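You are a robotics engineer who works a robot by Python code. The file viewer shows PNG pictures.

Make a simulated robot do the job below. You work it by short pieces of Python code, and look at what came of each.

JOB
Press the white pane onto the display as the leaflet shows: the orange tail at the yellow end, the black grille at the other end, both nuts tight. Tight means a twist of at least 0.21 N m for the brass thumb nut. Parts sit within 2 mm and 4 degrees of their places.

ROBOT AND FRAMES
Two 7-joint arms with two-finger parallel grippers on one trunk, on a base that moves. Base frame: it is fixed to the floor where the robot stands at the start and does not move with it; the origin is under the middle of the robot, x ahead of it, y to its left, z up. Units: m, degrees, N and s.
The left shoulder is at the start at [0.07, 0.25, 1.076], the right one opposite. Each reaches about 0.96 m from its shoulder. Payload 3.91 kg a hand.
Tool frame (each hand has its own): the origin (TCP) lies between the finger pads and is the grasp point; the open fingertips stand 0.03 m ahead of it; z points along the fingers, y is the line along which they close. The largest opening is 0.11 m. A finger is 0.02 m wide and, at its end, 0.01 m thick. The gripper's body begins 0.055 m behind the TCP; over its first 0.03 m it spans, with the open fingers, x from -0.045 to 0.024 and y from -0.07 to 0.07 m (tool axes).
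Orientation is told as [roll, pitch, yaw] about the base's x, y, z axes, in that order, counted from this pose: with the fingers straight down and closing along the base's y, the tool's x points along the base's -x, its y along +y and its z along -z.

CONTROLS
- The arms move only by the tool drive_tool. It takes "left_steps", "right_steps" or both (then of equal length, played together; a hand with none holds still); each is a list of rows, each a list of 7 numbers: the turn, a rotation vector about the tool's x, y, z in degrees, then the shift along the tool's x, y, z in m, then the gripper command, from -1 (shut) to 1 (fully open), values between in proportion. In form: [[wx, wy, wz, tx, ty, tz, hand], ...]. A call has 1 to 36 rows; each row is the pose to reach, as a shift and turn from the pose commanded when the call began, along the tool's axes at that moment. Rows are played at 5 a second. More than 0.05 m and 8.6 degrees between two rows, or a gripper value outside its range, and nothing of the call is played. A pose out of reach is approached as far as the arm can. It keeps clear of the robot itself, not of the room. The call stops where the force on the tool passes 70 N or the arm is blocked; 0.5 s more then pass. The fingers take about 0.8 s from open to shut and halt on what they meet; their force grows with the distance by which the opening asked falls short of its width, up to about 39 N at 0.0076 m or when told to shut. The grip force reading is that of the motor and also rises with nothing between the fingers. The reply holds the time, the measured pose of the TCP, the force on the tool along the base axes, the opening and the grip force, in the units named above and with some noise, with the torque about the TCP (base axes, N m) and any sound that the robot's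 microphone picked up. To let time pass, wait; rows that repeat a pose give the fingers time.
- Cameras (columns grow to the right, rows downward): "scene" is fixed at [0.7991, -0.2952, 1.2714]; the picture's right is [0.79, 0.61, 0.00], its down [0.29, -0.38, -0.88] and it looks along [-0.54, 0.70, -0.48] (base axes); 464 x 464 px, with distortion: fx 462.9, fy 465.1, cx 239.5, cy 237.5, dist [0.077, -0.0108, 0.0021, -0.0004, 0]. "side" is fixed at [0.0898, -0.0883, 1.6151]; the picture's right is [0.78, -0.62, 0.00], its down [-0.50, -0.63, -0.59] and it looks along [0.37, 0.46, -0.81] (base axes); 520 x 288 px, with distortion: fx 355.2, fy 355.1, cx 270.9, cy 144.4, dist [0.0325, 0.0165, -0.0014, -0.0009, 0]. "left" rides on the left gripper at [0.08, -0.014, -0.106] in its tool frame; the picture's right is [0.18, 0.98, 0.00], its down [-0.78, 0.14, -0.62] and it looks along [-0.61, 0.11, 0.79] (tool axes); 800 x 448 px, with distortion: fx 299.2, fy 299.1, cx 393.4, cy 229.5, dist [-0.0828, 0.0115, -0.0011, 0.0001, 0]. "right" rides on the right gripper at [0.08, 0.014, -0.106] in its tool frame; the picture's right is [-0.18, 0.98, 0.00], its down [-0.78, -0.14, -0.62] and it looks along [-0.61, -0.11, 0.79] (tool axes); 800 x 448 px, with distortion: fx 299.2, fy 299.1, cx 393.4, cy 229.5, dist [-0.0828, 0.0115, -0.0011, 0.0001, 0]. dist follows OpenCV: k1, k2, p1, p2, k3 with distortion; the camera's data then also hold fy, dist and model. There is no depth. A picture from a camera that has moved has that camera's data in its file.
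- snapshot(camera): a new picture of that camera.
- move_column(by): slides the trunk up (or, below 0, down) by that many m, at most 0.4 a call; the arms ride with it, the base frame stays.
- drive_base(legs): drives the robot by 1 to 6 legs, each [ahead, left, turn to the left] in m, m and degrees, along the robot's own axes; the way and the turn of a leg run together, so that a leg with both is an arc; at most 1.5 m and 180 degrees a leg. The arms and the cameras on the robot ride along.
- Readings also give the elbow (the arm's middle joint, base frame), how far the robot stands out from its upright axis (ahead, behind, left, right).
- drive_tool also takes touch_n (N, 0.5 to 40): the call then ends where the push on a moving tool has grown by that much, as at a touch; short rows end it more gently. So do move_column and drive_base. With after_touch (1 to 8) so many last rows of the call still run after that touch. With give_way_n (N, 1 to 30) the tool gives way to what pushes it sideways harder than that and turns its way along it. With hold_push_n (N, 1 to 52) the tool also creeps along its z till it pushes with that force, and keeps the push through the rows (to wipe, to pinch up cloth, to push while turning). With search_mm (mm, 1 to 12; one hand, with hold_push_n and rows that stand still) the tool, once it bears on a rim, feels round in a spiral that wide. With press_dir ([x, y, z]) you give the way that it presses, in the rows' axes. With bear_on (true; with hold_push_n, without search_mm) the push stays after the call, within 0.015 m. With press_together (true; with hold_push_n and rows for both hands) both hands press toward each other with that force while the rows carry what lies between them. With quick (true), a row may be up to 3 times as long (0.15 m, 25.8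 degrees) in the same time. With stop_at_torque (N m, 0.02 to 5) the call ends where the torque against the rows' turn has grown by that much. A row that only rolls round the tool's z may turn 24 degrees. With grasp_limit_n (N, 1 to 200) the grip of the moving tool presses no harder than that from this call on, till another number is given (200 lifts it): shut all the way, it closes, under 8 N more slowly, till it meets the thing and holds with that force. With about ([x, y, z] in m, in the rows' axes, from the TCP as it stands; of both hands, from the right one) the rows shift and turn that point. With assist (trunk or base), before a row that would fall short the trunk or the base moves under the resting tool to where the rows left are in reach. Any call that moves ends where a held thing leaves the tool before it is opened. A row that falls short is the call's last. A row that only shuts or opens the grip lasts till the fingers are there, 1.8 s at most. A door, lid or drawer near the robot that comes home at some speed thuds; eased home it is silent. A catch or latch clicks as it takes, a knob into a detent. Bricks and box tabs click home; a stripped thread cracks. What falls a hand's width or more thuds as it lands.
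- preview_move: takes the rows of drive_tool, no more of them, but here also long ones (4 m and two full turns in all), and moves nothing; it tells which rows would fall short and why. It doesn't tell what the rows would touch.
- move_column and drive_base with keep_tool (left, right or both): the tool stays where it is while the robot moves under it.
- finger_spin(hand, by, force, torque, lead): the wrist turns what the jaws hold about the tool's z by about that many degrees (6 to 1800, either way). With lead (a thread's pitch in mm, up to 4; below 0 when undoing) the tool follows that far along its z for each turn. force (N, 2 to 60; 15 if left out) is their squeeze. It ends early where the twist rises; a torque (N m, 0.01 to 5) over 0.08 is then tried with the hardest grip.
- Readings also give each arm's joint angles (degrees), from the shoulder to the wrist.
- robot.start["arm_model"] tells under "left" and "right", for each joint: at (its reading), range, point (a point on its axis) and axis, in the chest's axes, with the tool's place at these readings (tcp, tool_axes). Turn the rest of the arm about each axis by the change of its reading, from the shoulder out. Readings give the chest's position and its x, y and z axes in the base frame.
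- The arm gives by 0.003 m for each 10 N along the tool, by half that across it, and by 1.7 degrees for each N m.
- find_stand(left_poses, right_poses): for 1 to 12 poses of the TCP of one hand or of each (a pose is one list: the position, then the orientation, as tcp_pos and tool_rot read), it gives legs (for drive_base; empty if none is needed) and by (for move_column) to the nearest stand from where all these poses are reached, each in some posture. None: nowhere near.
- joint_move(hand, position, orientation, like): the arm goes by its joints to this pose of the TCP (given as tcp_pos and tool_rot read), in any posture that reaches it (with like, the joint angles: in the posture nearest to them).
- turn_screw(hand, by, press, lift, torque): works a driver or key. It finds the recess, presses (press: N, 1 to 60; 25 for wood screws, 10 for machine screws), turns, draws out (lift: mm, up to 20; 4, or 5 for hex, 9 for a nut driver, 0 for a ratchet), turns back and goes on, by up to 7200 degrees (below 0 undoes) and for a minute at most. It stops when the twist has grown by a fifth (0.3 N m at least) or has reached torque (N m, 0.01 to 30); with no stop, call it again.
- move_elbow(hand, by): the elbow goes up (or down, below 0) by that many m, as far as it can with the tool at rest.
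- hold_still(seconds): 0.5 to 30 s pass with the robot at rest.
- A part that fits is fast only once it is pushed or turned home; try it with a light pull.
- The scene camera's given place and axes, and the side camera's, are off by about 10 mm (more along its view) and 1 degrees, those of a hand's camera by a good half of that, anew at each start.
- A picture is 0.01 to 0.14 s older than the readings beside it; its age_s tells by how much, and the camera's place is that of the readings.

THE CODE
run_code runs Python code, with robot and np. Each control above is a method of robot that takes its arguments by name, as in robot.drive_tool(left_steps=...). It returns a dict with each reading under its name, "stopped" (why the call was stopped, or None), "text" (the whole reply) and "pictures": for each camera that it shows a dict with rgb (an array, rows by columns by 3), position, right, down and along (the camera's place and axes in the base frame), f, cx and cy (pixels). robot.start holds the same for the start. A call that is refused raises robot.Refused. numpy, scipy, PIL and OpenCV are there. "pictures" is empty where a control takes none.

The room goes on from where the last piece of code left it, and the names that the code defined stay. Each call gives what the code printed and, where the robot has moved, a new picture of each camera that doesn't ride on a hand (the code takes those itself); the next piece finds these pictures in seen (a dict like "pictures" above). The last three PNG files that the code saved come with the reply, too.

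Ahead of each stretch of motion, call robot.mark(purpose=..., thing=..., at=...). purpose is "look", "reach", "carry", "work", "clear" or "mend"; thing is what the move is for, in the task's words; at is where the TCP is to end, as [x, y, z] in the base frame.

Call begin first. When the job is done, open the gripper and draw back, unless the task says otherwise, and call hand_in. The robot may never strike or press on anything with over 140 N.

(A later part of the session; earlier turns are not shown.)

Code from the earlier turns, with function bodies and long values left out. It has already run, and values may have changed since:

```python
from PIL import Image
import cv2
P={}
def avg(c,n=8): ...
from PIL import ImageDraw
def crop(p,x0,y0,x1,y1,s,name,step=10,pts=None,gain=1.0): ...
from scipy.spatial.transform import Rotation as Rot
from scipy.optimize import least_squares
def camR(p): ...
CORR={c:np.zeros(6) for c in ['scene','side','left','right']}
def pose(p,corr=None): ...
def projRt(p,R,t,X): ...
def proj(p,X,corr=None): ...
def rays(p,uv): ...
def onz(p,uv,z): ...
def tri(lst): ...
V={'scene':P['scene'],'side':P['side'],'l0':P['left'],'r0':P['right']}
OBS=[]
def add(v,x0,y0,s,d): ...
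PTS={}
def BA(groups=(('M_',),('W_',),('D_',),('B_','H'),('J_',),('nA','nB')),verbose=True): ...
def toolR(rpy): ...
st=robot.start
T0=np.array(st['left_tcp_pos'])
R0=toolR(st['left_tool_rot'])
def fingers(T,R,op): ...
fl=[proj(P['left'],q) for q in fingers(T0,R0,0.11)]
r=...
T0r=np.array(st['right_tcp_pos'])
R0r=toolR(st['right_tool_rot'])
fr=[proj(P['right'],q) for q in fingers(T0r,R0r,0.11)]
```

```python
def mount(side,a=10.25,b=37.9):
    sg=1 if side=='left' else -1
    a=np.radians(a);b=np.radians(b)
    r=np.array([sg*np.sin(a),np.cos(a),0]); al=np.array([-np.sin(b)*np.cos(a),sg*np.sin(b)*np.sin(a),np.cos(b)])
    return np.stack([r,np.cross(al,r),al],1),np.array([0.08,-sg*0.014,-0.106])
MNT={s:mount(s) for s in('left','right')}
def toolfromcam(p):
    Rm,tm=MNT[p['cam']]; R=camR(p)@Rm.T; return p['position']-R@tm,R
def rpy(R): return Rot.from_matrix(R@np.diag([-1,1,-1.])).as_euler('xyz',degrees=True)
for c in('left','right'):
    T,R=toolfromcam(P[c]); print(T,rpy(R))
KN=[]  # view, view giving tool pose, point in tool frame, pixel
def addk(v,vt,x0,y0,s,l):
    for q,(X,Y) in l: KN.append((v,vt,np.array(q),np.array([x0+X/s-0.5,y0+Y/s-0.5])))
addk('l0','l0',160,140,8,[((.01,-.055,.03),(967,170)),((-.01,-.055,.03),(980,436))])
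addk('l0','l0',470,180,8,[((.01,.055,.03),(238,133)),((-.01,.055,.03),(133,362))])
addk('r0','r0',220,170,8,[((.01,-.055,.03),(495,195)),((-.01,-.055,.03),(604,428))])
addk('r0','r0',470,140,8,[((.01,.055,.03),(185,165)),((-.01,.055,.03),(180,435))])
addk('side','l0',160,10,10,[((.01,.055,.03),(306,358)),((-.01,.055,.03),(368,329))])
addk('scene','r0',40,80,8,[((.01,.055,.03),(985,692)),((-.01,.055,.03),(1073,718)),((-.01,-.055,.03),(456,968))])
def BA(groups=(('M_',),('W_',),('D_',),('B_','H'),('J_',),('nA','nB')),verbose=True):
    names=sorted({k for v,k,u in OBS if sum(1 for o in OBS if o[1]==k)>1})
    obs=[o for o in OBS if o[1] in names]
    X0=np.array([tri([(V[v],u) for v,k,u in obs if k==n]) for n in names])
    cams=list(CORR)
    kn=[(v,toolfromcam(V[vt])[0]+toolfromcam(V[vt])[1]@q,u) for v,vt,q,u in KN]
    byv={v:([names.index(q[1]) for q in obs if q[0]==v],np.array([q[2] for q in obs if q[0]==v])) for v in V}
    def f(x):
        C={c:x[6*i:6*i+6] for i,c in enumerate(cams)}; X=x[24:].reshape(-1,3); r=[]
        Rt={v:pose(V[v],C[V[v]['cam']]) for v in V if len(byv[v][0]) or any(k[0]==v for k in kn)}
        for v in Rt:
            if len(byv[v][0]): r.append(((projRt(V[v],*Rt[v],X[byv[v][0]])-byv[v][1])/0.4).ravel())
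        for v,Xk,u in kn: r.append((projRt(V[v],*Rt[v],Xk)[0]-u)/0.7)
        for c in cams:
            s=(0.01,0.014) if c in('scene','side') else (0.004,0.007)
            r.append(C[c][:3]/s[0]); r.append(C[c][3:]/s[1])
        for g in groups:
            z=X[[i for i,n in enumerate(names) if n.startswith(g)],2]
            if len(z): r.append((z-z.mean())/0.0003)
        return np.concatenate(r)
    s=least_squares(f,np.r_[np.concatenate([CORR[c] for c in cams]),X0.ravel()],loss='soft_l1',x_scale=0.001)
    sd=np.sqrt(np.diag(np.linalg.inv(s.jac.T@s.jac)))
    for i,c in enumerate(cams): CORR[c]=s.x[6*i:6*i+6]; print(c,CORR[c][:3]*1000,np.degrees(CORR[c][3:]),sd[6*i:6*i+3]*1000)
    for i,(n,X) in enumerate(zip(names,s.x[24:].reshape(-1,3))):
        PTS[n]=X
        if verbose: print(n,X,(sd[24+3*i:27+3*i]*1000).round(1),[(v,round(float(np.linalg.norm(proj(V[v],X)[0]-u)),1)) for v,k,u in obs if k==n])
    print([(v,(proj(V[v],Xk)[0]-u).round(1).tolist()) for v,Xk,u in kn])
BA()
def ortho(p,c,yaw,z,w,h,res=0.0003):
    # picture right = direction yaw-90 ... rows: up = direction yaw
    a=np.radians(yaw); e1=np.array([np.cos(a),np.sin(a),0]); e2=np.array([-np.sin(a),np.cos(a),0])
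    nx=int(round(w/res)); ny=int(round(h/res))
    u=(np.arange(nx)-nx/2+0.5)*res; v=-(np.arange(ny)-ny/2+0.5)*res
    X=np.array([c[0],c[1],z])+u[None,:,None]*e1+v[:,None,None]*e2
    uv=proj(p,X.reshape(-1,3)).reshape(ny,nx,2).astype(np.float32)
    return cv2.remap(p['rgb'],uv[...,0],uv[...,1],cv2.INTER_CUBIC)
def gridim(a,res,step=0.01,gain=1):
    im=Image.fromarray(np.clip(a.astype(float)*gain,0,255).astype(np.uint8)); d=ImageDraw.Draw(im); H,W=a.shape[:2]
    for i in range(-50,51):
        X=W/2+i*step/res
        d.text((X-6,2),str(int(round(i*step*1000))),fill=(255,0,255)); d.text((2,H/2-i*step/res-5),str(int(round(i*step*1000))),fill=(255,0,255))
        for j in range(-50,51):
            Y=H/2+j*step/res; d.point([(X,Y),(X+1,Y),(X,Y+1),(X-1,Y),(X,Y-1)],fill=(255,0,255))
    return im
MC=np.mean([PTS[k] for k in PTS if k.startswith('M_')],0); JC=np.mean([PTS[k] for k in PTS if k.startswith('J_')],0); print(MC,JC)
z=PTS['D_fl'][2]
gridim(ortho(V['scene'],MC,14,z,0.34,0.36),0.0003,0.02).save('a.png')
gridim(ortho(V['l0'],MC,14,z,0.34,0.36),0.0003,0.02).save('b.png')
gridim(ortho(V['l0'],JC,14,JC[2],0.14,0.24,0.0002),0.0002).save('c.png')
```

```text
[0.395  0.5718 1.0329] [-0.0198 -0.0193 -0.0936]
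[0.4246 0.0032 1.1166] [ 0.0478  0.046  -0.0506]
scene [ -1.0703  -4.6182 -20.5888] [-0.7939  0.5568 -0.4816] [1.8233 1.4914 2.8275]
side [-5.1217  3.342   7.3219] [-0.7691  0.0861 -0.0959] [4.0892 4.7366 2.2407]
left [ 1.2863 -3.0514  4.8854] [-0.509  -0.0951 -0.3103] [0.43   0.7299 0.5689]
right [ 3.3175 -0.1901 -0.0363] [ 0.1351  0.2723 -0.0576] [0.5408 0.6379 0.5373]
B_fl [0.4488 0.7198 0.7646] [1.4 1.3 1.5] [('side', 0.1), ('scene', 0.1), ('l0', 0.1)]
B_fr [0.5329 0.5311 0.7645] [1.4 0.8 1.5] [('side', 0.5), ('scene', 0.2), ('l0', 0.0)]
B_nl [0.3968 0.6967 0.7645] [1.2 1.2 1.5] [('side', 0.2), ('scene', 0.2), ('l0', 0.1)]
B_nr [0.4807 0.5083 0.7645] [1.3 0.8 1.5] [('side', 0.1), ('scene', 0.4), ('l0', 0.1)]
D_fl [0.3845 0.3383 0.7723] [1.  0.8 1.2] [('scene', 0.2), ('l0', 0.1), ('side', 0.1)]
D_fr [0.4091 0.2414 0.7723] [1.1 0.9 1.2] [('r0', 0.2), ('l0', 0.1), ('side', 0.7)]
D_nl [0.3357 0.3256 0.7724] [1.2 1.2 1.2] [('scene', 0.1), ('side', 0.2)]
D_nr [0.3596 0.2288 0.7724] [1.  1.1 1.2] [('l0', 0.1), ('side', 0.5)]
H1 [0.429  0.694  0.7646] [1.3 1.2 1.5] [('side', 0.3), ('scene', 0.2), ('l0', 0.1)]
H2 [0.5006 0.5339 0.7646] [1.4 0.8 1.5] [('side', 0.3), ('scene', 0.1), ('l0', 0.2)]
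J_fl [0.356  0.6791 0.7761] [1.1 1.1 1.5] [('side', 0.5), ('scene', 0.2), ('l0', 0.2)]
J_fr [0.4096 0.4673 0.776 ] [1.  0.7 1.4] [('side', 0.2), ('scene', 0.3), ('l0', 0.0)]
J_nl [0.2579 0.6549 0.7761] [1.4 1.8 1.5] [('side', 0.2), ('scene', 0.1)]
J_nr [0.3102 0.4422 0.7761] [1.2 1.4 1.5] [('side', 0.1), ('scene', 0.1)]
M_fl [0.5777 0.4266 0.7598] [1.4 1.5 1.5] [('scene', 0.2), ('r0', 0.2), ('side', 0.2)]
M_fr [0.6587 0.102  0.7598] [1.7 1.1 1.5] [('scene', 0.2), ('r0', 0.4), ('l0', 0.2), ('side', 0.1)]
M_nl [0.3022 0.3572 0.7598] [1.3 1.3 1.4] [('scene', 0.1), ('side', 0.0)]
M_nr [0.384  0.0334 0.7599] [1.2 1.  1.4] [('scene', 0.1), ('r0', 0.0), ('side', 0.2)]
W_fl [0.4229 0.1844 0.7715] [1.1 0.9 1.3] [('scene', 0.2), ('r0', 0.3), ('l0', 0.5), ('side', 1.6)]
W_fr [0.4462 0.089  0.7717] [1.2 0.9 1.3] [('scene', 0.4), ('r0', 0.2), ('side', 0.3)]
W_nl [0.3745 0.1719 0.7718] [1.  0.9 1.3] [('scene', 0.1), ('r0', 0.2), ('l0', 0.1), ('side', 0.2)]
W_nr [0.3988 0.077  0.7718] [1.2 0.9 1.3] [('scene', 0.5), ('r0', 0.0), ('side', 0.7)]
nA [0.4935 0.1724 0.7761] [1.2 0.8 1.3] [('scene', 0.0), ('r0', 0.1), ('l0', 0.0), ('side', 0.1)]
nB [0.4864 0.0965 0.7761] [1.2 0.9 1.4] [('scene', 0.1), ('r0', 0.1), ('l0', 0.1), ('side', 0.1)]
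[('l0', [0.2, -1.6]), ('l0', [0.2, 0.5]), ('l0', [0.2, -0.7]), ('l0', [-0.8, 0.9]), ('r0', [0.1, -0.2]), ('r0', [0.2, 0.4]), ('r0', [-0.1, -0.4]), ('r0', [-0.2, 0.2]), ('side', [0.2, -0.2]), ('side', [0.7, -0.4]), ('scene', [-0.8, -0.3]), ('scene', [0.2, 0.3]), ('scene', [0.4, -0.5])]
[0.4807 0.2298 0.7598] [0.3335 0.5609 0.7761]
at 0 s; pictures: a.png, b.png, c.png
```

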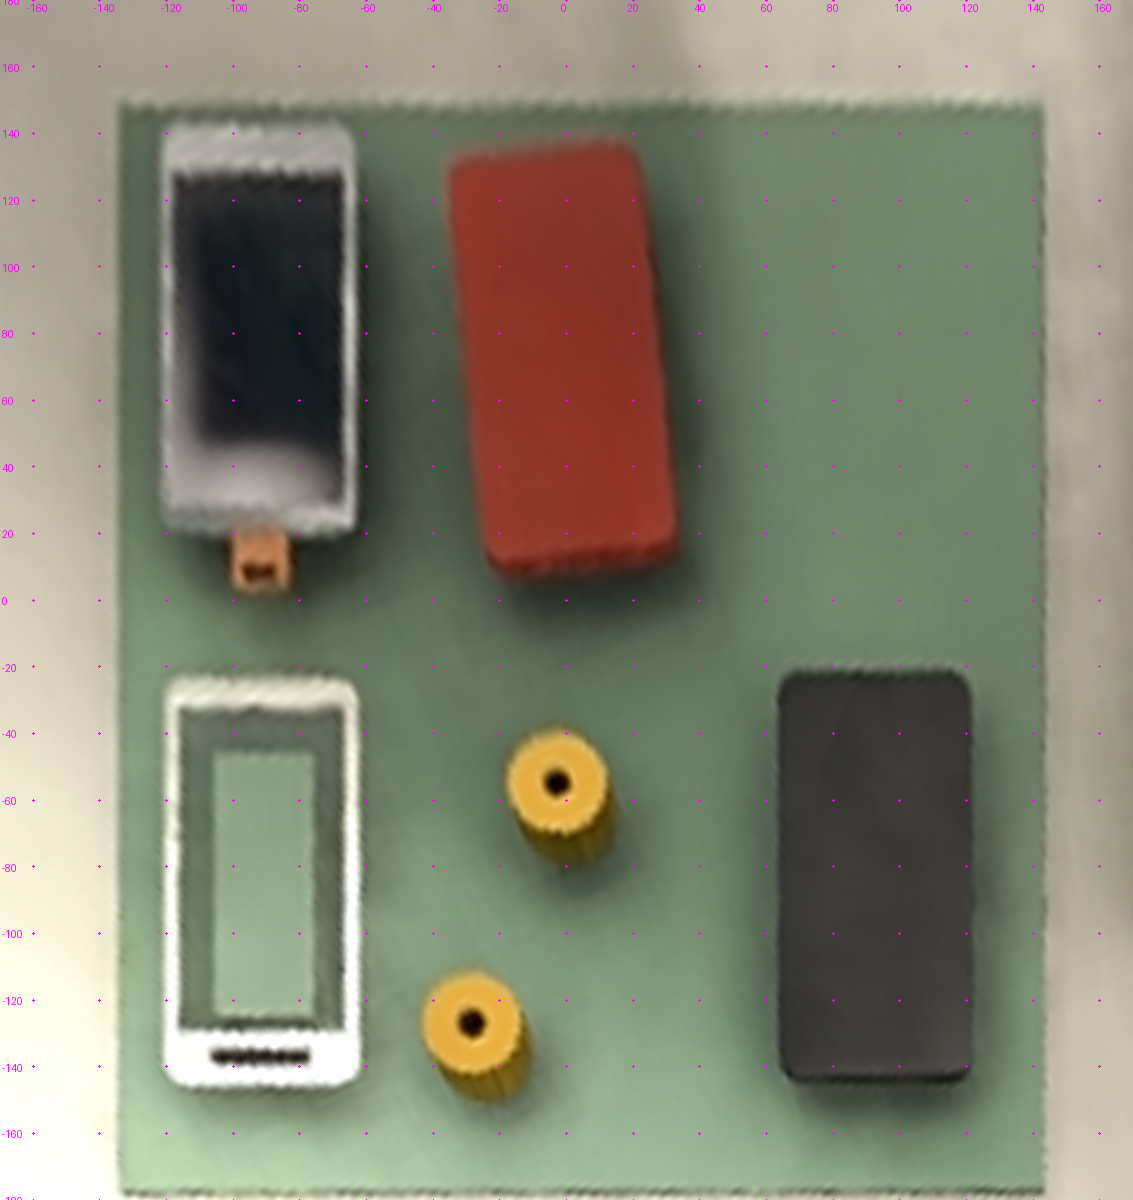

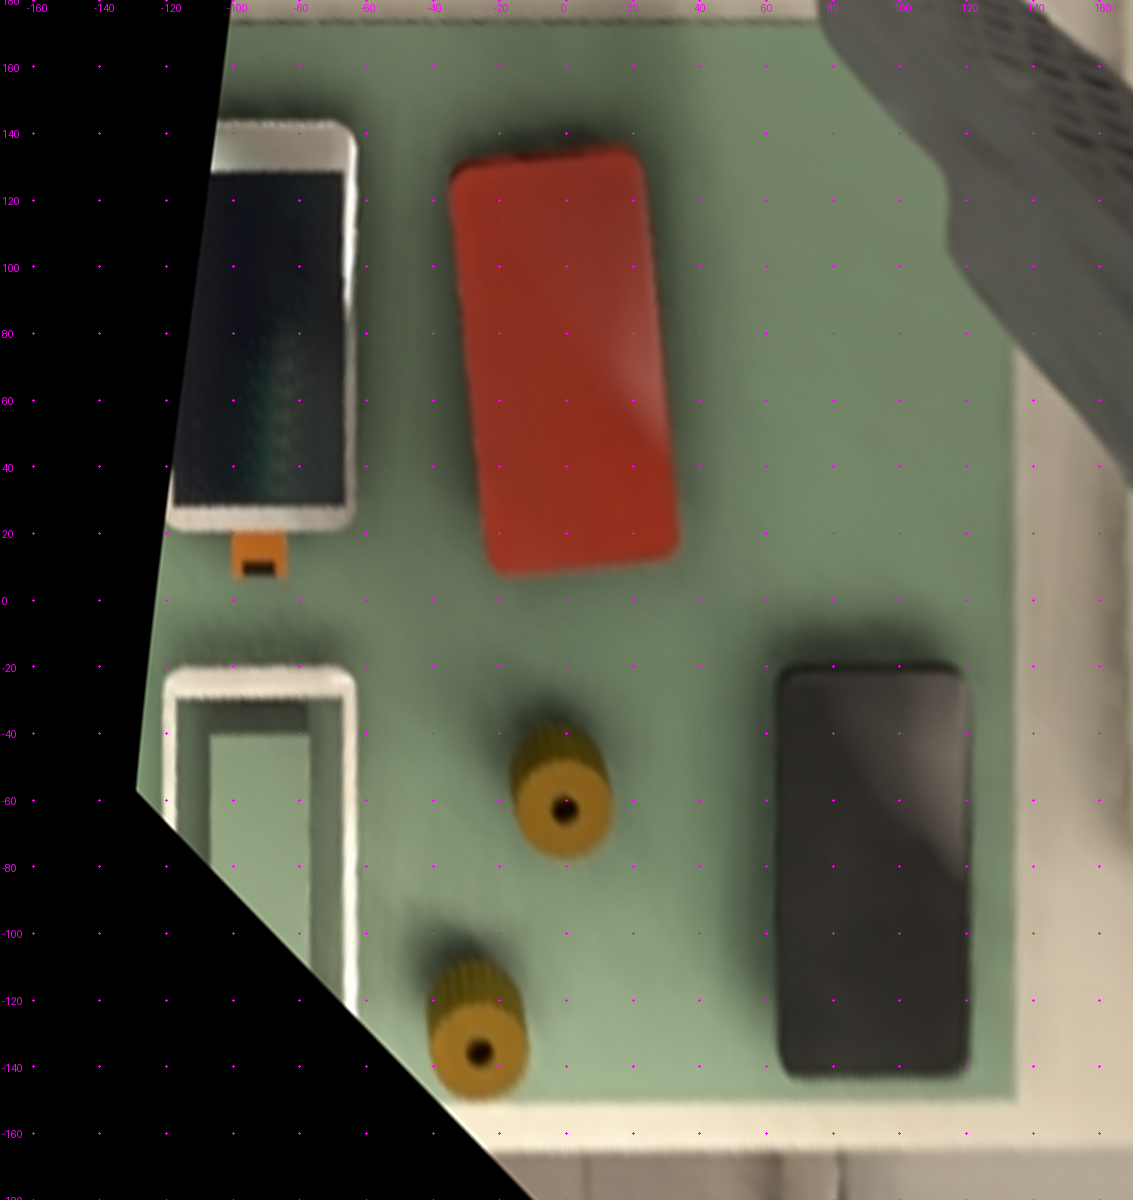

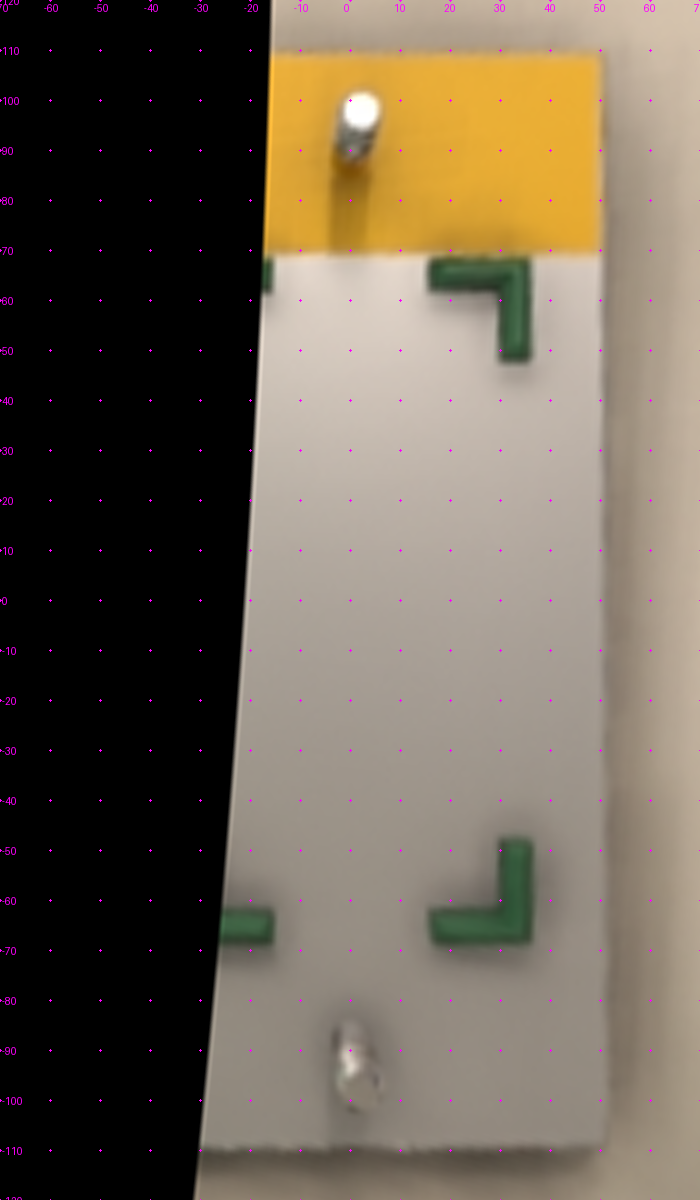

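```python
from scipy.spatial.transform import Slerp
def E(yaw):
    a=np.radians(yaw); return np.array([np.cos(a),np.sin(a),0]),np.array([-np.sin(a),np.cos(a),0])
e1,e2=E(14); ez=np.array([0,0,1.])
def matp(a,b,z): q=MC+a*e1+b*e2; q[2]=z; return q
def cur(side='left'):
    p=dict(robot.snapshot(camera=side)['pictures'][side]); p['cam']=side; return toolfromcam(p)
def G(op): return float(np.clip(op/0.055-1,-1,1))
GR={'left':1.0,'right':1.0}
def row(T0,R0,T,R,g): return [*np.degrees(Rot.from_matrix(R0.T@R).as_rotvec()),*(R0.T@(T-T0)),g]
def plan(wps,side='left',v=0.04,w=7.5,n=None,blend=0.04,start=None,gspan=(0.0,0.7),g=None):
    # wps: list of (pos,yaw); corners rounded, eased ends
    T0,R0=start or cur(side); r0=rpy(R0)
    y0=r0[2]
    pts=np.array([[*T0,y0]]+[[*p,y] for p,y in wps]); sc=np.array([1,1,1,v/w]); Q=pts*sc
    poly=[Q[0]]
    for i in range(1,len(Q)-1):
        a=Q[i-1]-Q[i]; b=Q[i+1]-Q[i]; la,lb=np.linalg.norm(a),np.linalg.norm(b)
        A=Q[i]+a/la*min(blend,la*0.5); B=Q[i]+b/lb*min(blend,lb*0.5)
        for t in np.linspace(0,1,12): poly.append((1-t)**2*A+2*t*(1-t)*Q[i]+t*t*B)
    poly.append(Q[-1]); poly=np.array(poly); d=np.diff(poly,axis=0)
    s=np.r_[0,np.cumsum(np.maximum(np.linalg.norm(d[:,:3],axis=1),abs(d[:,3]))+1e-9)]
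    def prof(n):
        i=np.arange(n); return np.minimum(1,np.minimum((i+1)/3,(n-i)/4))
    if n is None:
        n=2
        while prof(n).sum()*v<s[-1]: n+=1
    u=np.cumsum(prof(n)); u/=u[-1]; rows=[]
    g0=GR[side]; g1=g0 if g is None else g
    for k,t in enumerate(u):
        q=np.array([np.interp(t*s[-1],s,poly[:,j]) for j in range(4)])/sc
        gg=g0+(g1-g0)*np.clip(((k+1)/n-gspan[0])/(gspan[1]-gspan[0]),0,1)
        rows.append([float(x) for x in row(T0,R0,q[:3],toolR([r0[0]*(1-t),r0[1]*(1-t),q[3]]),gg)])
    return rows
LOG=[]
def show(r,side='left'):
    T,R=cur(side); LOG.append((r,T,R))
    print('stopped',r['stopped'],'| t',r['clock'],'| cam-tcp',T,rpy(R).round(2),'| read',r[side+'_tcp_pos'],r[side+'_tool_rot'])
    print('   F',r[side+'_force'],'M',r[side+'_wrist_torque'],'open',r[side+'_opening'],'grip',r[side+'_grip_force'],'q',r[side+'_joint angles'])
    ex={k:v for k,v in r.items() if k not in robot.start}
    if ex: print('   ',ex)
def go(wps,opts={},**kw):
    rows=plan(wps,**kw); r=robot.drive_tool(left_steps=rows,**opts); GR['left']=rows[-1][6]; print(len(rows),'rows'); show(r); return r
def snap(name,c='left',n=4):
    p=avg(c,n); p['cam']=c; V[name]=p; return p
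BLK=matp(.092,-.082,.772); DSP=matp(-.092,.082,.772); PAN=matp(-.092,-.083,.772); RED=matp(0,.072,.774)
print(BLK,DSP,PAN,RED)
T,R=cur()
def at(p,z): return np.array([p[0],p[1],z])
seq=[(at(BLK,.87),-76),(at(BLK,.8),-76),(at(BLK,.88),-76),(at(JC,.88),-76),(at(JC,.806),-76),(at(JC,.88),-76),(at(DSP,.87),14),(at(DSP,.87),104),(at(DSP,.8),104),(at(DSP,.88),104),(at(DSP,.88),14),(at(JC,.88),-76),(at(PAN,.86),-76),(at(PAN,.8),-76)]
r=robot.preview_move(left_steps=[row(T,R,p,toolR([0,0,y]),.4) for p,y in seq]); print(r['text'])
Tr,Rr=cur('right')
r=robot.preview_move(right_steps=[row(Tr,Rr,Tr+[-.03,-.16,0],Rr,1)]); print(r['text'])
print('leaflet',tri([(V['side'],(260,89.5)),(V['r0'],(752.5,117))]),tri([(V['side'],(426.5,51)),(V['side'],(426.5,51.01))]) if 0 else '', onz(V['scene'],[(370,397)],0.765))
```

```text
[0.5898 0.1725 0.772 ] [0.3716 0.2871 0.772 ] [0.4115 0.127  0.772 ] [0.4632 0.2997 0.774 ]
left hand would fall short: row 1, 2, 3, 9 (row 1: joint 1, 2 at its end (1 is at the shoulder); short by 0.004 m and 0.0 degrees; another posture of the arm reaches the last pose; with assist the robot looks for a place from which the rows are in reach)
every row is in reach
leaflet [0.558  0.5642 0.7835]  [[0.6741 0.1845 0.765 ]]
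at 0 s; pictures: scene, side
```

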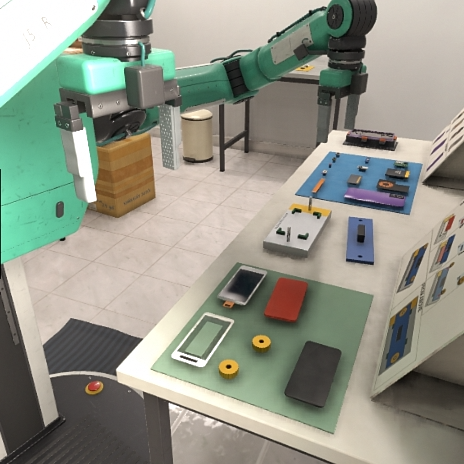

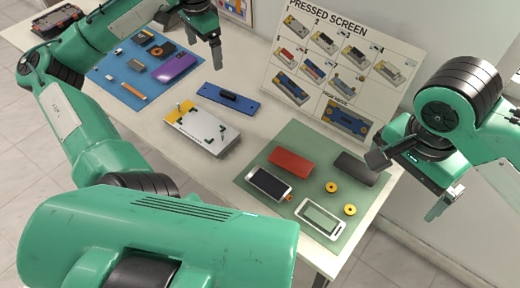

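```python
AM=st['arm_model']
CH=(np.array(st['chest position']),np.array(st['chest axes']).T)
def fk(q,side='left',full=False):
    m=AM[side]; R=np.eye(3); t=np.zeros(3); pts=[]
    for i in range(7):
        p=np.array(m['point'][i]); a=np.array(m['axis'][i]); a=a/np.linalg.norm(a)
        pts.append(CH[0]+CH[1]@(R@p+t))
        Ri=Rot.from_rotvec(a*np.radians(q[i]-m['at'][i])).as_matrix()
        t=t+R@(p-Ri@p); R=R@Ri
    T=CH[0]+CH[1]@(R@np.array(m['tcp'])+t); Rt=CH[1]@R@np.array(m['tool_axes']).T
    return (T,Rt,np.array(pts)) if full else (T,Rt)
def ik(T,R,q0,side='left',elz=None,w=1e-5):
    rg=np.array(AM[side]['range'])
    def f(q):
        t,r,pts=fk(q,side,True)
        return np.r_[(t-T),0.2*Rot.from_matrix(r@R.T).as_rotvec(),w*(q-q0),[0 if elz is None else 0.1*(pts[3][2]-elz)]]
    s=least_squares(f,np.clip(q0,rg[:,0]+1,rg[:,1]-1),bounds=(rg[:,0],rg[:,1])); return s.x,np.linalg.norm(s.fun[:6])
print(fk(st['left_joint angles']))
for nm,p,y in [('blk',at(BLK,.8),-76),('blk hi',at(BLK,.88),-76),('dsp',at(DSP,.8),104),('dsp',at(DSP,.8),-76),('pan',at(PAN,.8),-76),('red',at(RED,.8),-70),('nB',at(PTS['nB'],.8),-76),('jig',at(JC,.81),-76),('jig104',at(JC,.81),104),('jig hi',at(JC,.9),-76),('bar',np.array([.465,.614,.8]),-66),('start',T,0)]:
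    for elz in (1.0,1.08,1.16):
        q,e=ik(p,toolR([0,0,y]),np.array([80,50,-70,100,70,-90,0.]),elz=elz)
        print(nm,q.round(0),round(e,4),fk(q,full=True)[2][3])
```

```text
(array([0.3911, 0.5702, 1.0369]), array([[-1.    , -0.0012,  0.0021],
       [-0.0012,  1.    , -0.0005],
       [-0.0021, -0.0005, -1.    ]]))
blk [ 76.  38. -84.  99.  79. -89. -16.] 0.0 [0.3872 0.4827 1.    ]
blk [  91.   37. -105.   99.   89.  -76.  -15.] 0.0 [0.3998 0.4777 1.0798]
blk [ 106.   32. -125.   99.  100.  -62.  -16.] 0.0 [0.4086 0.4476 1.1597]
blk hi [  75.   37.  -71.  100.   80. -101.  -16.] 0.0 [0.3911 0.4774 1.    ]
blk hi [ 91.  39. -92. 100.  90. -88. -15.] 0.0 [0.3935 0.4867 1.0799]
blk hi [ 106.   36. -112.  100.  101.  -75.  -16.] 0.0 [0.3924 0.473  1.1598]
dsp [ 59.  70. -73. 138.  74. -89. 171.] 0.0 [0.2071 0.6191 1.    ]
dsp [  84.   70. -101.  138.   77.  -80.  172.] 0.0025 [0.2215 0.621  1.0578]
dsp [ 107.   67. -126.  137.   80.  -71.  172.] 0.0068 [0.2351 0.6137 1.1133]
dsp [ 59.  70. -73. 138.  74. -89.  -9.] 0.0 [0.2072 0.6191 1.0001]
dsp [  94.   69. -112.  138.   77.  -77.   -6.] 0.0 [0.2302 0.6177 1.0797]
dsp [ 118.   61. -141.  138.   80.  -63.   -3.] 0.0 [0.2559 0.5955 1.1597]
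pan [ 76.  41. -90. 128.  76. -89.  12.] 0.0 [0.3772 0.4958 1.    ]
pan [  92.   39. -107.  128.   81.  -76.   14.] 0.0 [0.3939 0.486  1.0799]
pan [ 106.   33. -123.  128.   86.  -63.   16.] 0.0 [0.4034 0.4563 1.1598]
red [ 65.  64. -75. 123.  77. -89. -12.] 0.0 [0.248  0.6012 1.    ]
red [  93.   63. -108.  123.   83.  -76.  -10.] 0.0 [0.2657 0.6001 1.0798]
red [ 115.   57. -135.  123.   89.  -63.   -9.] 0.0 [0.2861 0.5774 1.1597]
nB [ 77.  34. -89. 114.  78. -89.   4.] 0.0 [0.4041 0.4577 1.    ]
nB [  91.   32. -105.  114.   85.  -76.    6.] 0.0 [0.4176 0.4494 1.0799]
nB [ 105.   27. -121.  114.   93.  -63.    6.] 0.0 [0.4233 0.4198 1.1598]
jig [ 122.  111. -126.  121.   78.  -91.  -62.] 0.0 [-0.0305  0.6309  1.0003]
jig [ 86. 106. -99. 121.  84. -78. -60.] 0.0 [-0.0194  0.6411  1.0802]
jig [ 41. 108. -65. 121.  90. -64. -59.] 0.0 [0.0079 0.6376 1.1597]
jig104 [ 122.  111. -126.  121.   78.  -91.  118.] 0.0 [-0.0304  0.6309  1.0003]
jig104 [ 86. 106. -99. 121.  84. -78. 120.] 0.0 [-0.0193  0.6412  1.0801]
jig104 [ 41. 108. -65. 121.  90. -64. 121.] 0.0 [0.008  0.6376 1.1597]
jig hi [ 127.  110. -115.  122.   85. -104.  -61.] 0.0 [-0.0187  0.6338  1.0004]
jig hi [ 89. 107. -87. 122.  91. -91. -61.] 0.0 [-0.0288  0.6389  1.0801]
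jig hi [ 53. 111. -60. 122.  97. -79. -62.] 0.0 [-0.0237  0.6312  1.1598]
bar [  4.  79.  -7.  96.  79. -89. -58.] 0.0 [0.0956 0.643  1.0002]
bar [ 108.   87. -122.   96.   89.  -76.  -57.] 0.0 [0.1066 0.6495 1.0776]
bar [ 131.   86. -147.   96.   91.  -74.  -57.] 0.0009 [0.1114 0.6488 1.0909]
start [ 141.   94. -115.  109.   96. -115.   17.] 0.0012 [0.0692 0.651  1.0625]
start [  99.   94.  -75.  109.   97. -112.   17.] 0.0 [0.0622 0.6511 1.0806]
start [ 34. 104. -21. 109. 105. -99.  14.] 0.0 [0.0365 0.6411 1.1597]
at 0 s; pictures: none, as the robot has not moved
```

```python
q0=np.array(st['left_joint angles'])
for tgt,y in [(np.array([.36,.53,.98]),-76),(np.array([.40,.45,.98]),-76),(at(BLK,.88),-76)]:
    q1,e=ik(tgt,toolR([0,0,y]),np.array([88,90,-80,110,90,-95,-50.]),w=np.array([1e-3,1e-6,1e-6,1e-6,1e-6,1e-6,1e-6]))
    print(q1.round(0),e)
    for t in np.linspace(0,1,9):
        Tq,Rq,pts=fk(q0+(q1-q0)*t,full=True); print('  ',Tq,rpy(Rq).round(0),pts[3])
print(robot.find_stand(left_poses=[[*at(BLK,.8),0,0,-76],[*at(JC,.81),0,0,-76],[*at(JC,.81),0,0,104],[*at(PTS['nB'],.8),0,0,-76]])['text'])
```

```text
[  88.  100.  -73.  121.   98. -103.  -54.] 4.2619547923020405e-09
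   [0.3911 0.5702 1.0369] [-0. -0.  0.] [0.0671 0.6511 1.0655]
   [0.4028 0.5506 1.0326] [  1.  -0. -12.] [0.0799 0.6511 1.0707]
   [0.4092 0.5359 1.0312] [  2.   0. -24.] [0.0873 0.6508 1.0806]
   [0.4098 0.5274 1.0304] [  3.   2. -34.] [0.0877 0.6505 1.0924]
   [0.4052 0.5247 1.0283] [  3.   3. -43.] [0.0811 0.6502 1.1029]
   [0.3962 0.5266 1.0234] [  3.   4. -52.] [0.0685 0.6499 1.1093]
   [0.3841 0.5303 1.014 ] [  2.   4. -60.] [0.052  0.6495 1.1091]
   [0.3712 0.5326 0.9996] [  1.   3. -68.] [0.0344 0.6489 1.1009]
   [0.36 0.53 0.98] [ -0.   0. -76.] [0.0192 0.648  1.0843]
[  88.   88.  -72.  124.   99. -103.  -39.] 6.957399187980611e-09
   [0.3911 0.5702 1.0369] [-0. -0.  0.] [0.0671 0.6511 1.0655]
   [0.3983 0.5518 1.0263] [ -1.  -0. -10.] [0.0749 0.6509 1.0618]
   [0.4043 0.5332 1.0176] [ -1.  -1. -20.] [0.0828 0.6507 1.0607]
   [0.4085 0.5154 1.0105] [ -0.  -1. -30.] [0.0899 0.6505 1.0619]
   [0.4108 0.4989 1.0043] [ -0.  -1. -40.] [0.0957 0.6502 1.0649]
   [0.4109 0.4842 0.9986] [  0.  -1. -49.] [0.0997 0.6501 1.0691]
   [0.4089 0.4713 0.9928] [  0.  -0. -58.] [0.1017 0.65   1.0737]
   [0.4052 0.46   0.9867] [  0.  -0. -67.] [0.102  0.6499 1.0781]
   [0.4  0.45 0.98] [  0.  -0. -76.] [0.1007 0.65   1.0817]
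[ 88.  39. -88. 100.  89. -91. -15.] 1.642372975238128e-08
   [0.3911 0.5702 1.0369] [-0. -0.  0.] [0.0671 0.6511 1.0655]
   [0.3904 0.5783 0.985 ] [-7. -0. -1.] [0.0542 0.6474 1.0237]
   [0.4081 0.5582 0.9292] [-14.  -1.  -5.] [0.0648 0.6385 0.9763]
   [0.4432 0.5086 0.8826] [-20.  -4. -12.] [0.0998 0.6239 0.9343]
   [0.4868 0.4348 0.855 ] [-24.  -8. -22.] [0.1554 0.604  0.9084]
   [0.5269 0.3485 0.848 ] [-23. -11. -35.] [0.2234 0.5793 0.9067]
   [0.5554 0.2652 0.8549] [-18. -12. -50.] [0.2932 0.5508 0.9335]
   [0.5732 0.2017 0.8665] [ -9.  -9. -64.] [0.3533 0.5195 0.9881]
   [0.5898 0.1725 0.88  ] [ -0.  -0. -76.] [0.3933 0.4867 1.0659]
legs: []
by: 0.0
at 0 s; pictures: scene, side
```

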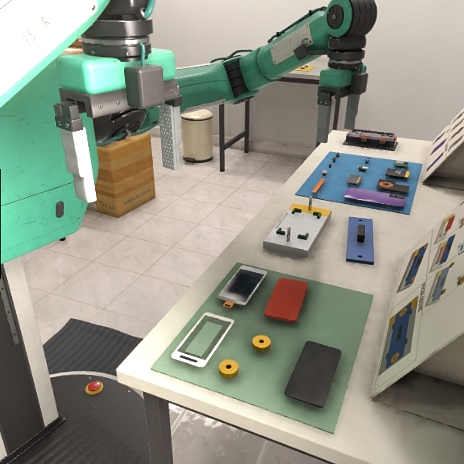

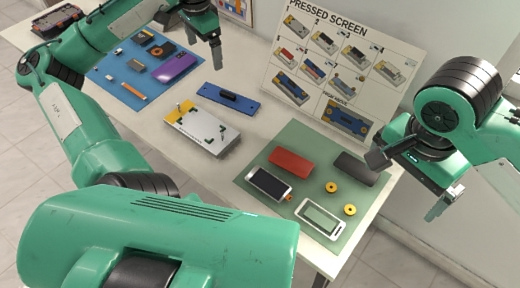

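```python
robot.mark(purpose='reach',thing='black pad',at=[0.59,0.172,0.80])
r=robot.joint_move(hand='left',position=[0.42,0.46,0.98],orientation=[0,0,-76],like=[88,86,-72,120,99,-103,-40])
print(r['text']); show(r)
p=snap('l1'); Image.fromarray(p['rgb']).resize((1600,896),Image.BICUBIC).save('a.png')
T,R=cur()
seq=[(at(BLK,.87),-76),(at(BLK,.8),-76),(at(BLK,.88),-76),(at(JC,.88),-76),(at(JC,.806),-76),(at(JC,.88),-76),(at(DSP,.87),-76),(at(DSP,.8),-76),(at(DSP,.88),-76),(at((DSP+JC)/2,.88),14),(at(JC,.88),100),(at(JC,.81),100),(at((DSP+JC)/2,.88),14),(at(PAN,.86),-76),(at(PAN,.8),-76)]
r=robot.preview_move(left_steps=[row(T,R,p,toolR([0,0,y]),.4) for p,y in seq]); print(r['text'])
```

```text
clock: 6.2
left_tcp_pos: [0.4204, 0.4603, 0.9803]
left_tool_rot: [0.0, 0.0, -75.9]
left_force: [-0.1, -0.2, -0.8]
left_wrist_torque: [-0.02, -0.02, 0.01]
left_opening: 0.1102
left_grip_force: 0.0
left_joint angles: [73.1, 86.5, -56.9, 121.0, 97.5, -104.4, -40.7]
left_elbow: [0.111, 0.6469, 1.0754]
right_tcp_pos: [0.4247, 0.0038, 1.1171]
right_tool_rot: [-0.1, 0.0, 0.0]
right_force: [-1.2, -0.7, -0.3]
right_wrist_torque: [0.03, 0.01, 0.02]
right_opening: 0.1099
right_grip_force: 0.1
right_joint angles: [98.8, 14.1, -62.6, 107.3, 108.4, -115.0, 99.4]
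right_elbow: [0.4573, -0.3322, 1.1487]
trunk travel left (down, up): [-0.511, 0.429]
robot x, y, heading: [0.0021, -0.0023, -0.0]
stands out: [0.529, 0.29, 0.724, 0.401]
chest position: [0.0038, 0.0014, 1.0774]
chest axes: [[1.0, 0.0, -0.0031], [0.0, 1.0, -0.0017], [0.0031, 0.0017, 1.0]]
stopped None | t 6.2 | cam-tcp [0.4201 0.4605 0.9789] [  0.08  -0.08 -75.82] | read [0.4204, 0.4603, 0.9803] [0.0, 0.0, -75.9]
   F [-0.1, -0.2, -0.8] M [-0.02, -0.02, 0.01] open 0.1102 grip 0.0 q [73.1, 86.5, -56.9, 121.0, 97.5, -104.4, -40.7]
every row is in reach
at 6 s; pictures: scene, side, a.png
```

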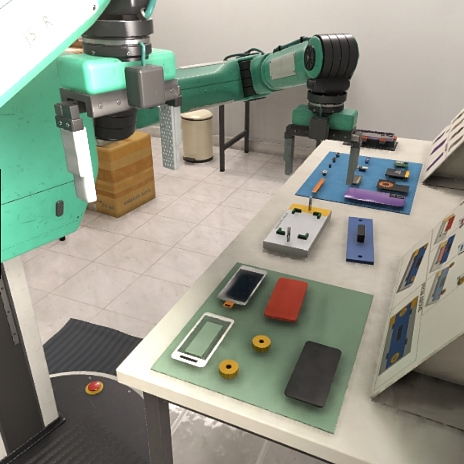

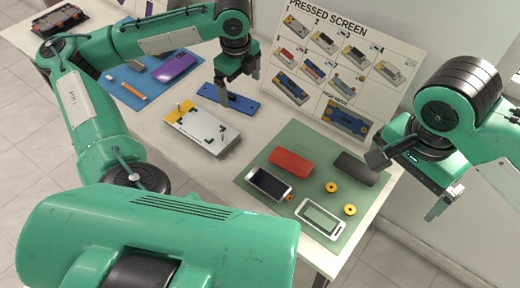

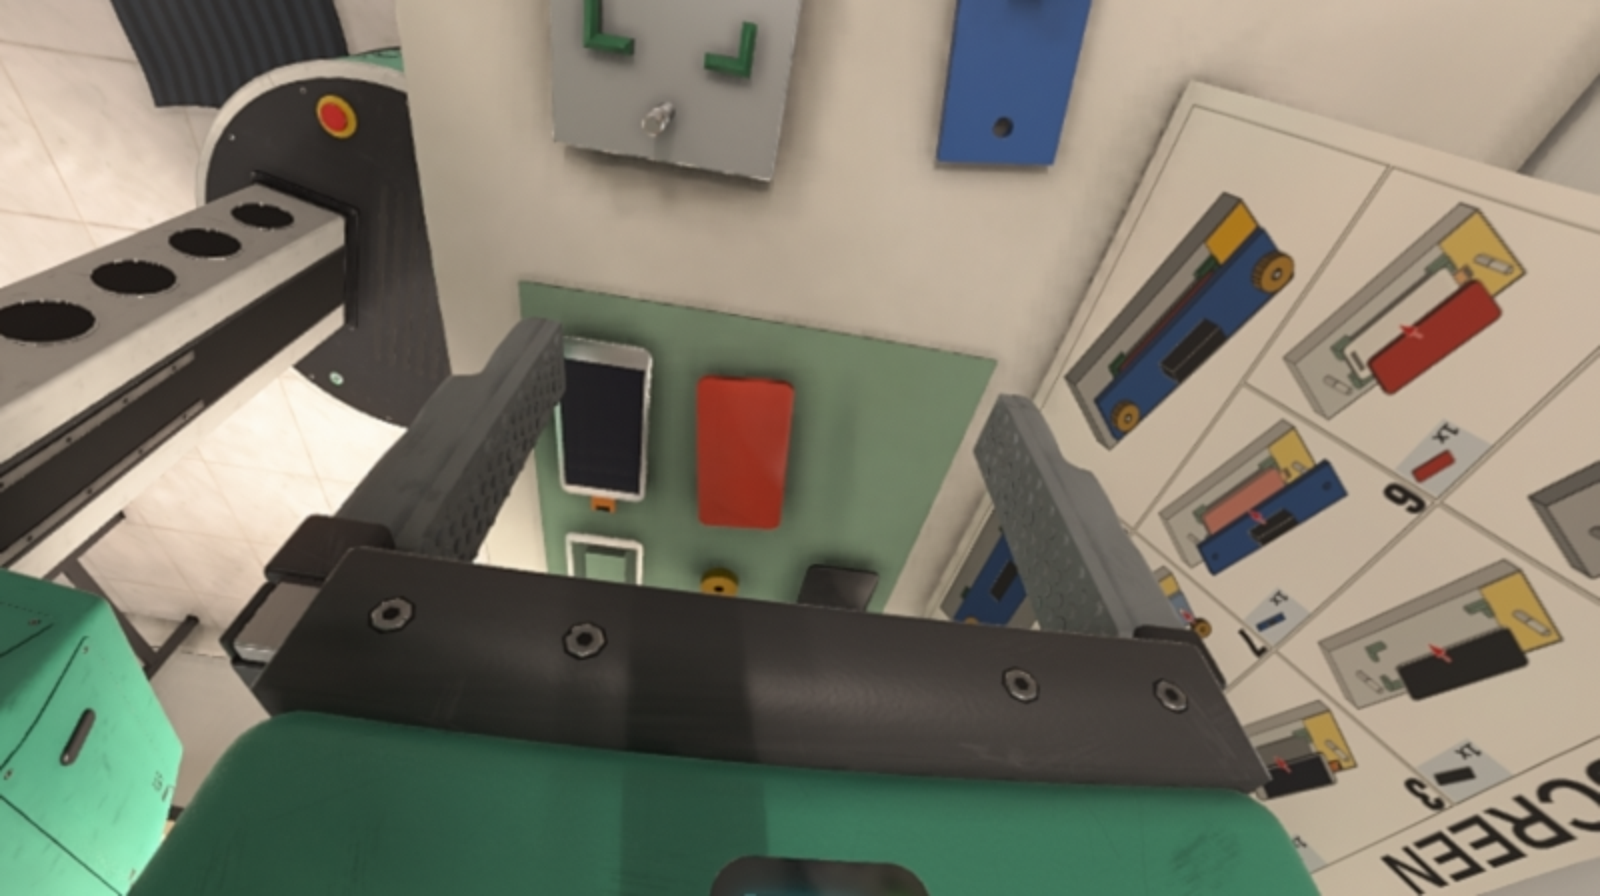

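```python
p=V['l1']
pp=[proj(p,X) for X in PTS.values()]
crop(p,260,0,560,110,5,'a.png',pts=pp)
crop(p,250,130,510,310,6,'b.png',pts=pp)
crop(p,280,0,390,80,12,'c.png')
```

```text
at 6 s; pictures: a.png, b.png, c.png
```

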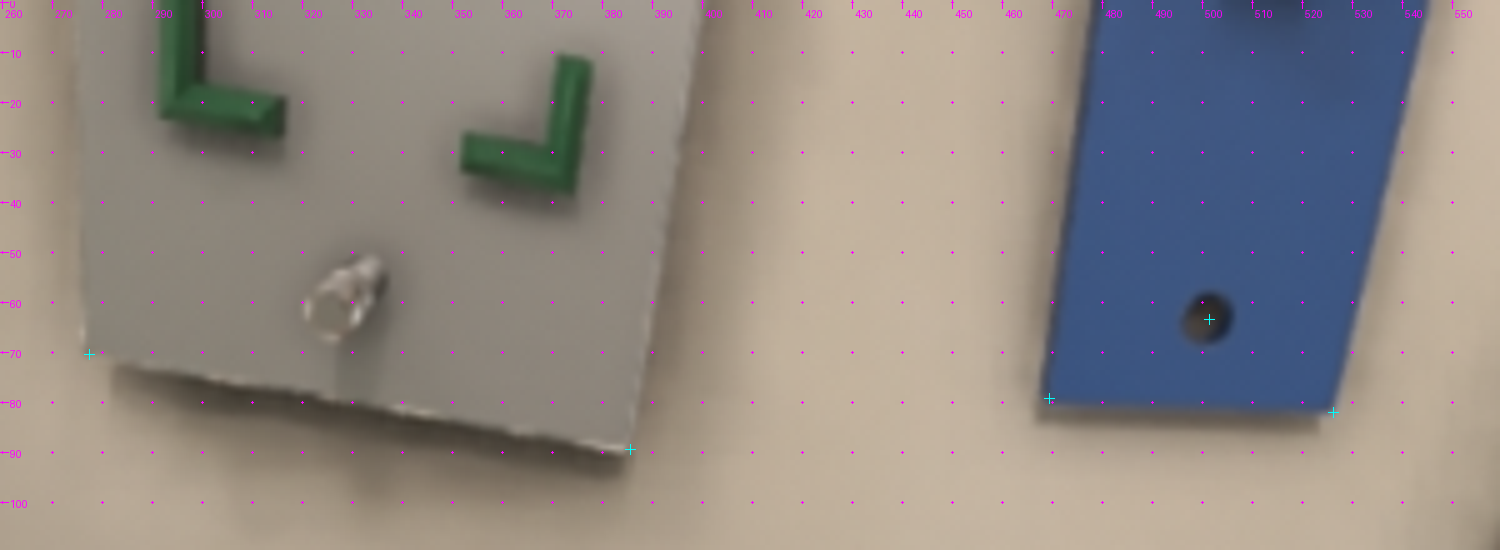

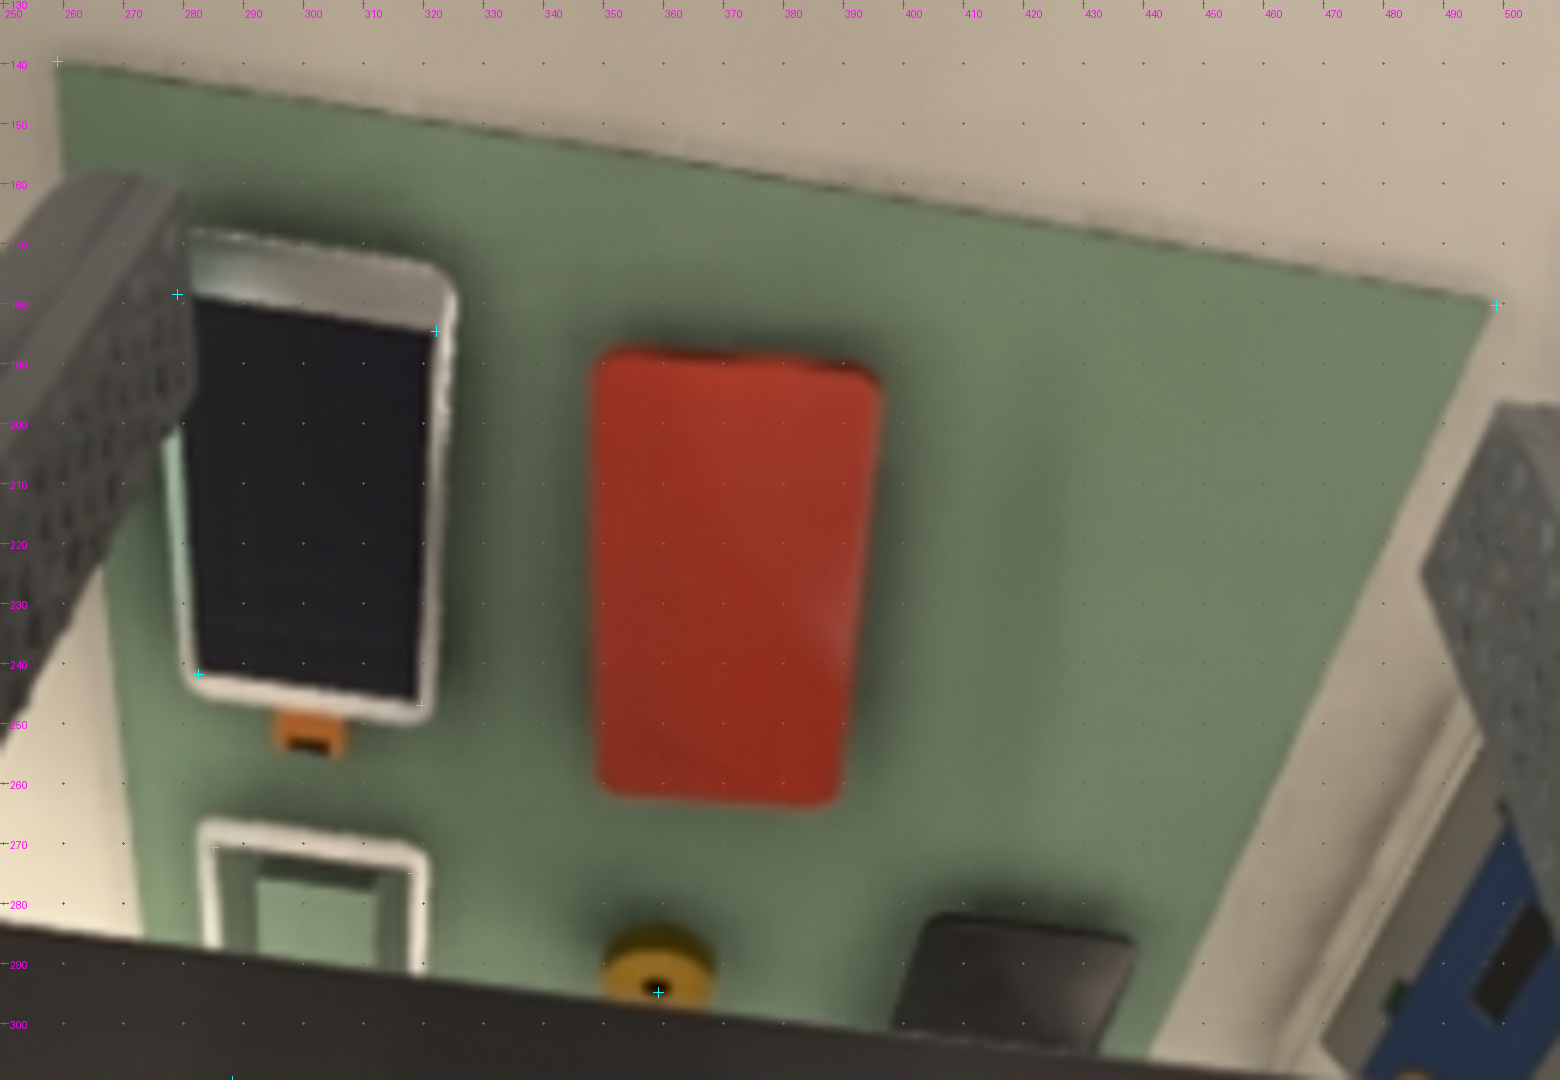

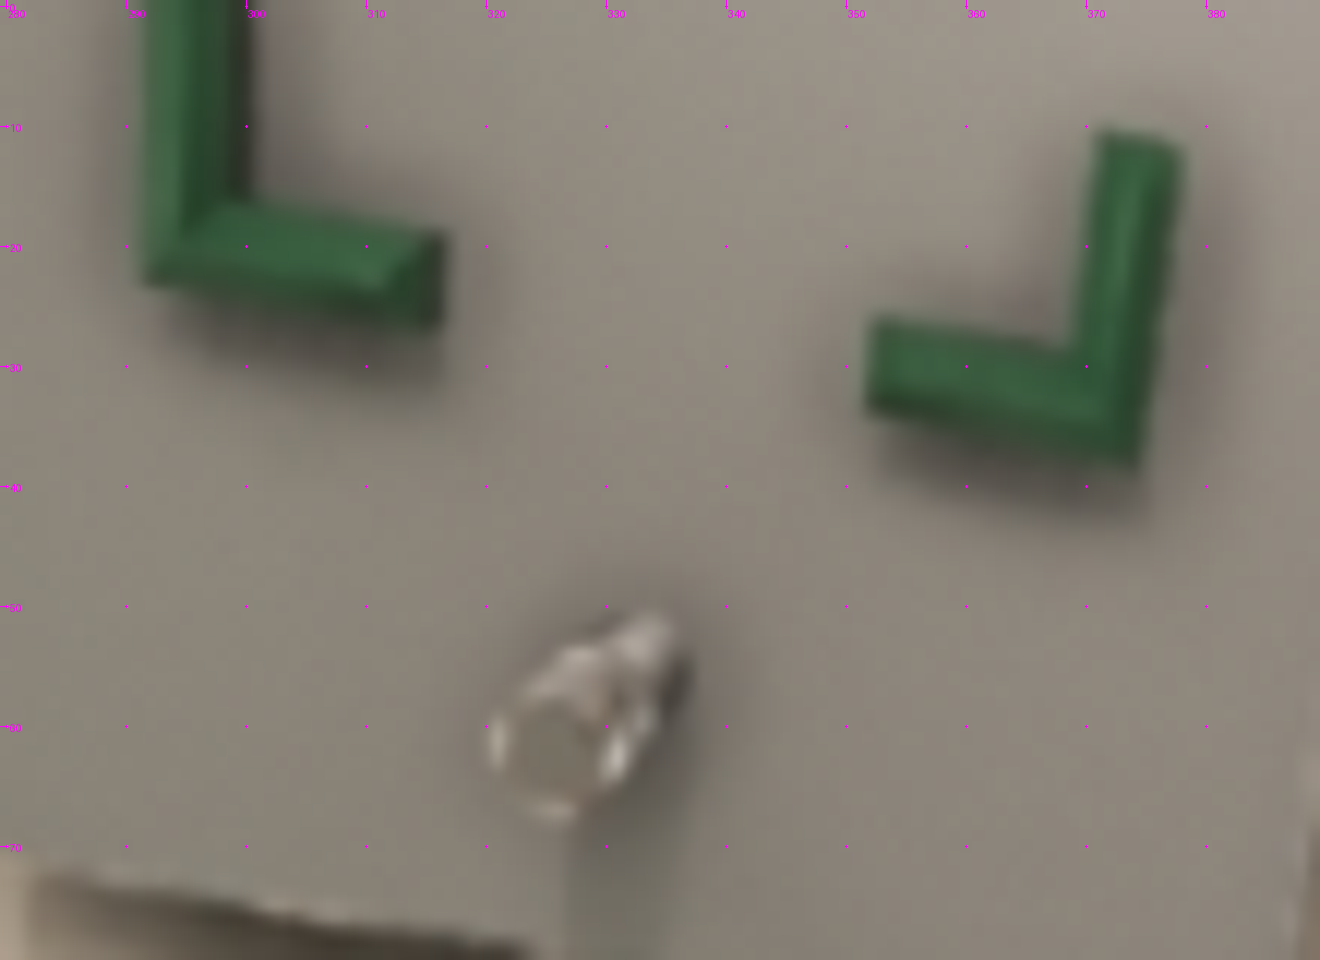

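```python
add('l1',260,0,5,dict(J_nr=(86,354),J_fr=(629,451),B_nr=(1046,400),B_fr=(1334,413),H2=(1208,318)))
add('l1',250,130,6,dict(M_nl=(56,62),M_fl=(1494,302),D_fl=(436,330),D_nr=(198,673),D_fr=(420,701),nA=(657,988),W_nl=(214,843),W_fl=(412,868)))
add('l1',280,0,12,dict(S2=(556,752)))
add('l0',270,0,6,dict(S2=(180,212),S1=(1322,127)))
add('scene',250,180,10,dict(S2=(391,477),S1=(607,167)))
add('side',150,70,6,dict(S2=(435,386),S1=(167,206)))
GRP=(('M_',),('W_',),('D_',),('B_','H'),('J_',),('nA','nB'),('S1','S2'))
BA(GRP,verbose=False); print({k:PTS[k] for k in('S1','S2','M_nl','D_fl','W_nl','J_fr','nA')})
robot.mark(purpose='reach',thing='black pad',at=[0.59,0.172,0.80])
rows=plan([(at(BLK,.88),-76),(at(BLK,.835),-76)],g=G(0.078),v=0.045)
Tr,Rr=cur('right')
rr=plan([(Tr+[-.03,-.17,0],0)],side='right',n=len(rows))
r=robot.drive_tool(left_steps=rows,right_steps=rr); GR['left']=rows[-1][6]; show(r); print(r['right_tcp_pos'])
p=snap('l2'); crop(p,100,0,700,330,2,'a.png',step=20,pts=[proj(p,X) for X in PTS.values()])
```

```text
scene [ -1.5151  -4.5509 -20.4005] [-0.7858  0.5887 -0.4664] [1.7551 1.3312 2.4373]
side [-5.763   3.2505  7.2283] [-0.7706  0.1039 -0.0447] [3.7575 4.2045 1.9882]
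left [ 1.0891 -3.5503  4.2034] [-0.611  -0.0337 -0.2452] [0.4057 0.4003 0.5491]
right [ 3.272   0.047  -0.0285] [ 0.2222  0.2846 -0.0317] [0.4919 0.5182 0.5405]
[('l0', [0.6, -0.7]), ('l0', [0.7, 1.2]), ('l0', [-0.3, -0.3]), ('l0', [-1.1, 1.2]), ('r0', [0.1, -0.1]), ('r0', [0.2, 0.5]), ('r0', [-0.2, -0.5]), ('r0', [-0.2, 0.2]), ('side', [0.3, -0.1]), ('side', [0.7, -0.3]), ('scene', [-0.8, -0.3]), ('scene', [0.3, 0.3]), ('scene', [0.5, -0.5])]
{'S1': array([0.3117, 0.6468, 0.811 ]), 'S2': array([0.3546, 0.4753, 0.8109]), 'M_nl': array([0.302 , 0.3573, 0.7597]), 'D_fl': array([0.3844, 0.3386, 0.7721]), 'W_nl': array([0.3742, 0.1724, 0.7714]), 'J_fr': array([0.4096, 0.4674, 0.776 ]), 'nA': array([0.4932, 0.1727, 0.7757])}
stopped None | t 9.7 | cam-tcp [0.588  0.1726 0.8351] [ -0.13   0.14 -76.15] | read [0.5881, 0.1718, 0.8353] [-0.2, 0.2, -76.0]
   F [0.7, 0.1, 0.1] M [-0.01, 0.03, 0.03] open 0.077 grip 0.1 q [72.6, 37.8, -74.1, 100.6, 77.3, -97.5, -16.1]
    {"left joints allow a turn about the tool's z of": [150.0, -190.0], "right joints allow a turn about the tool's z of": [120.0, -260.0]}
[0.3931, -0.169, 1.1184]
at 10 s; pictures: scene, side, a.png
```

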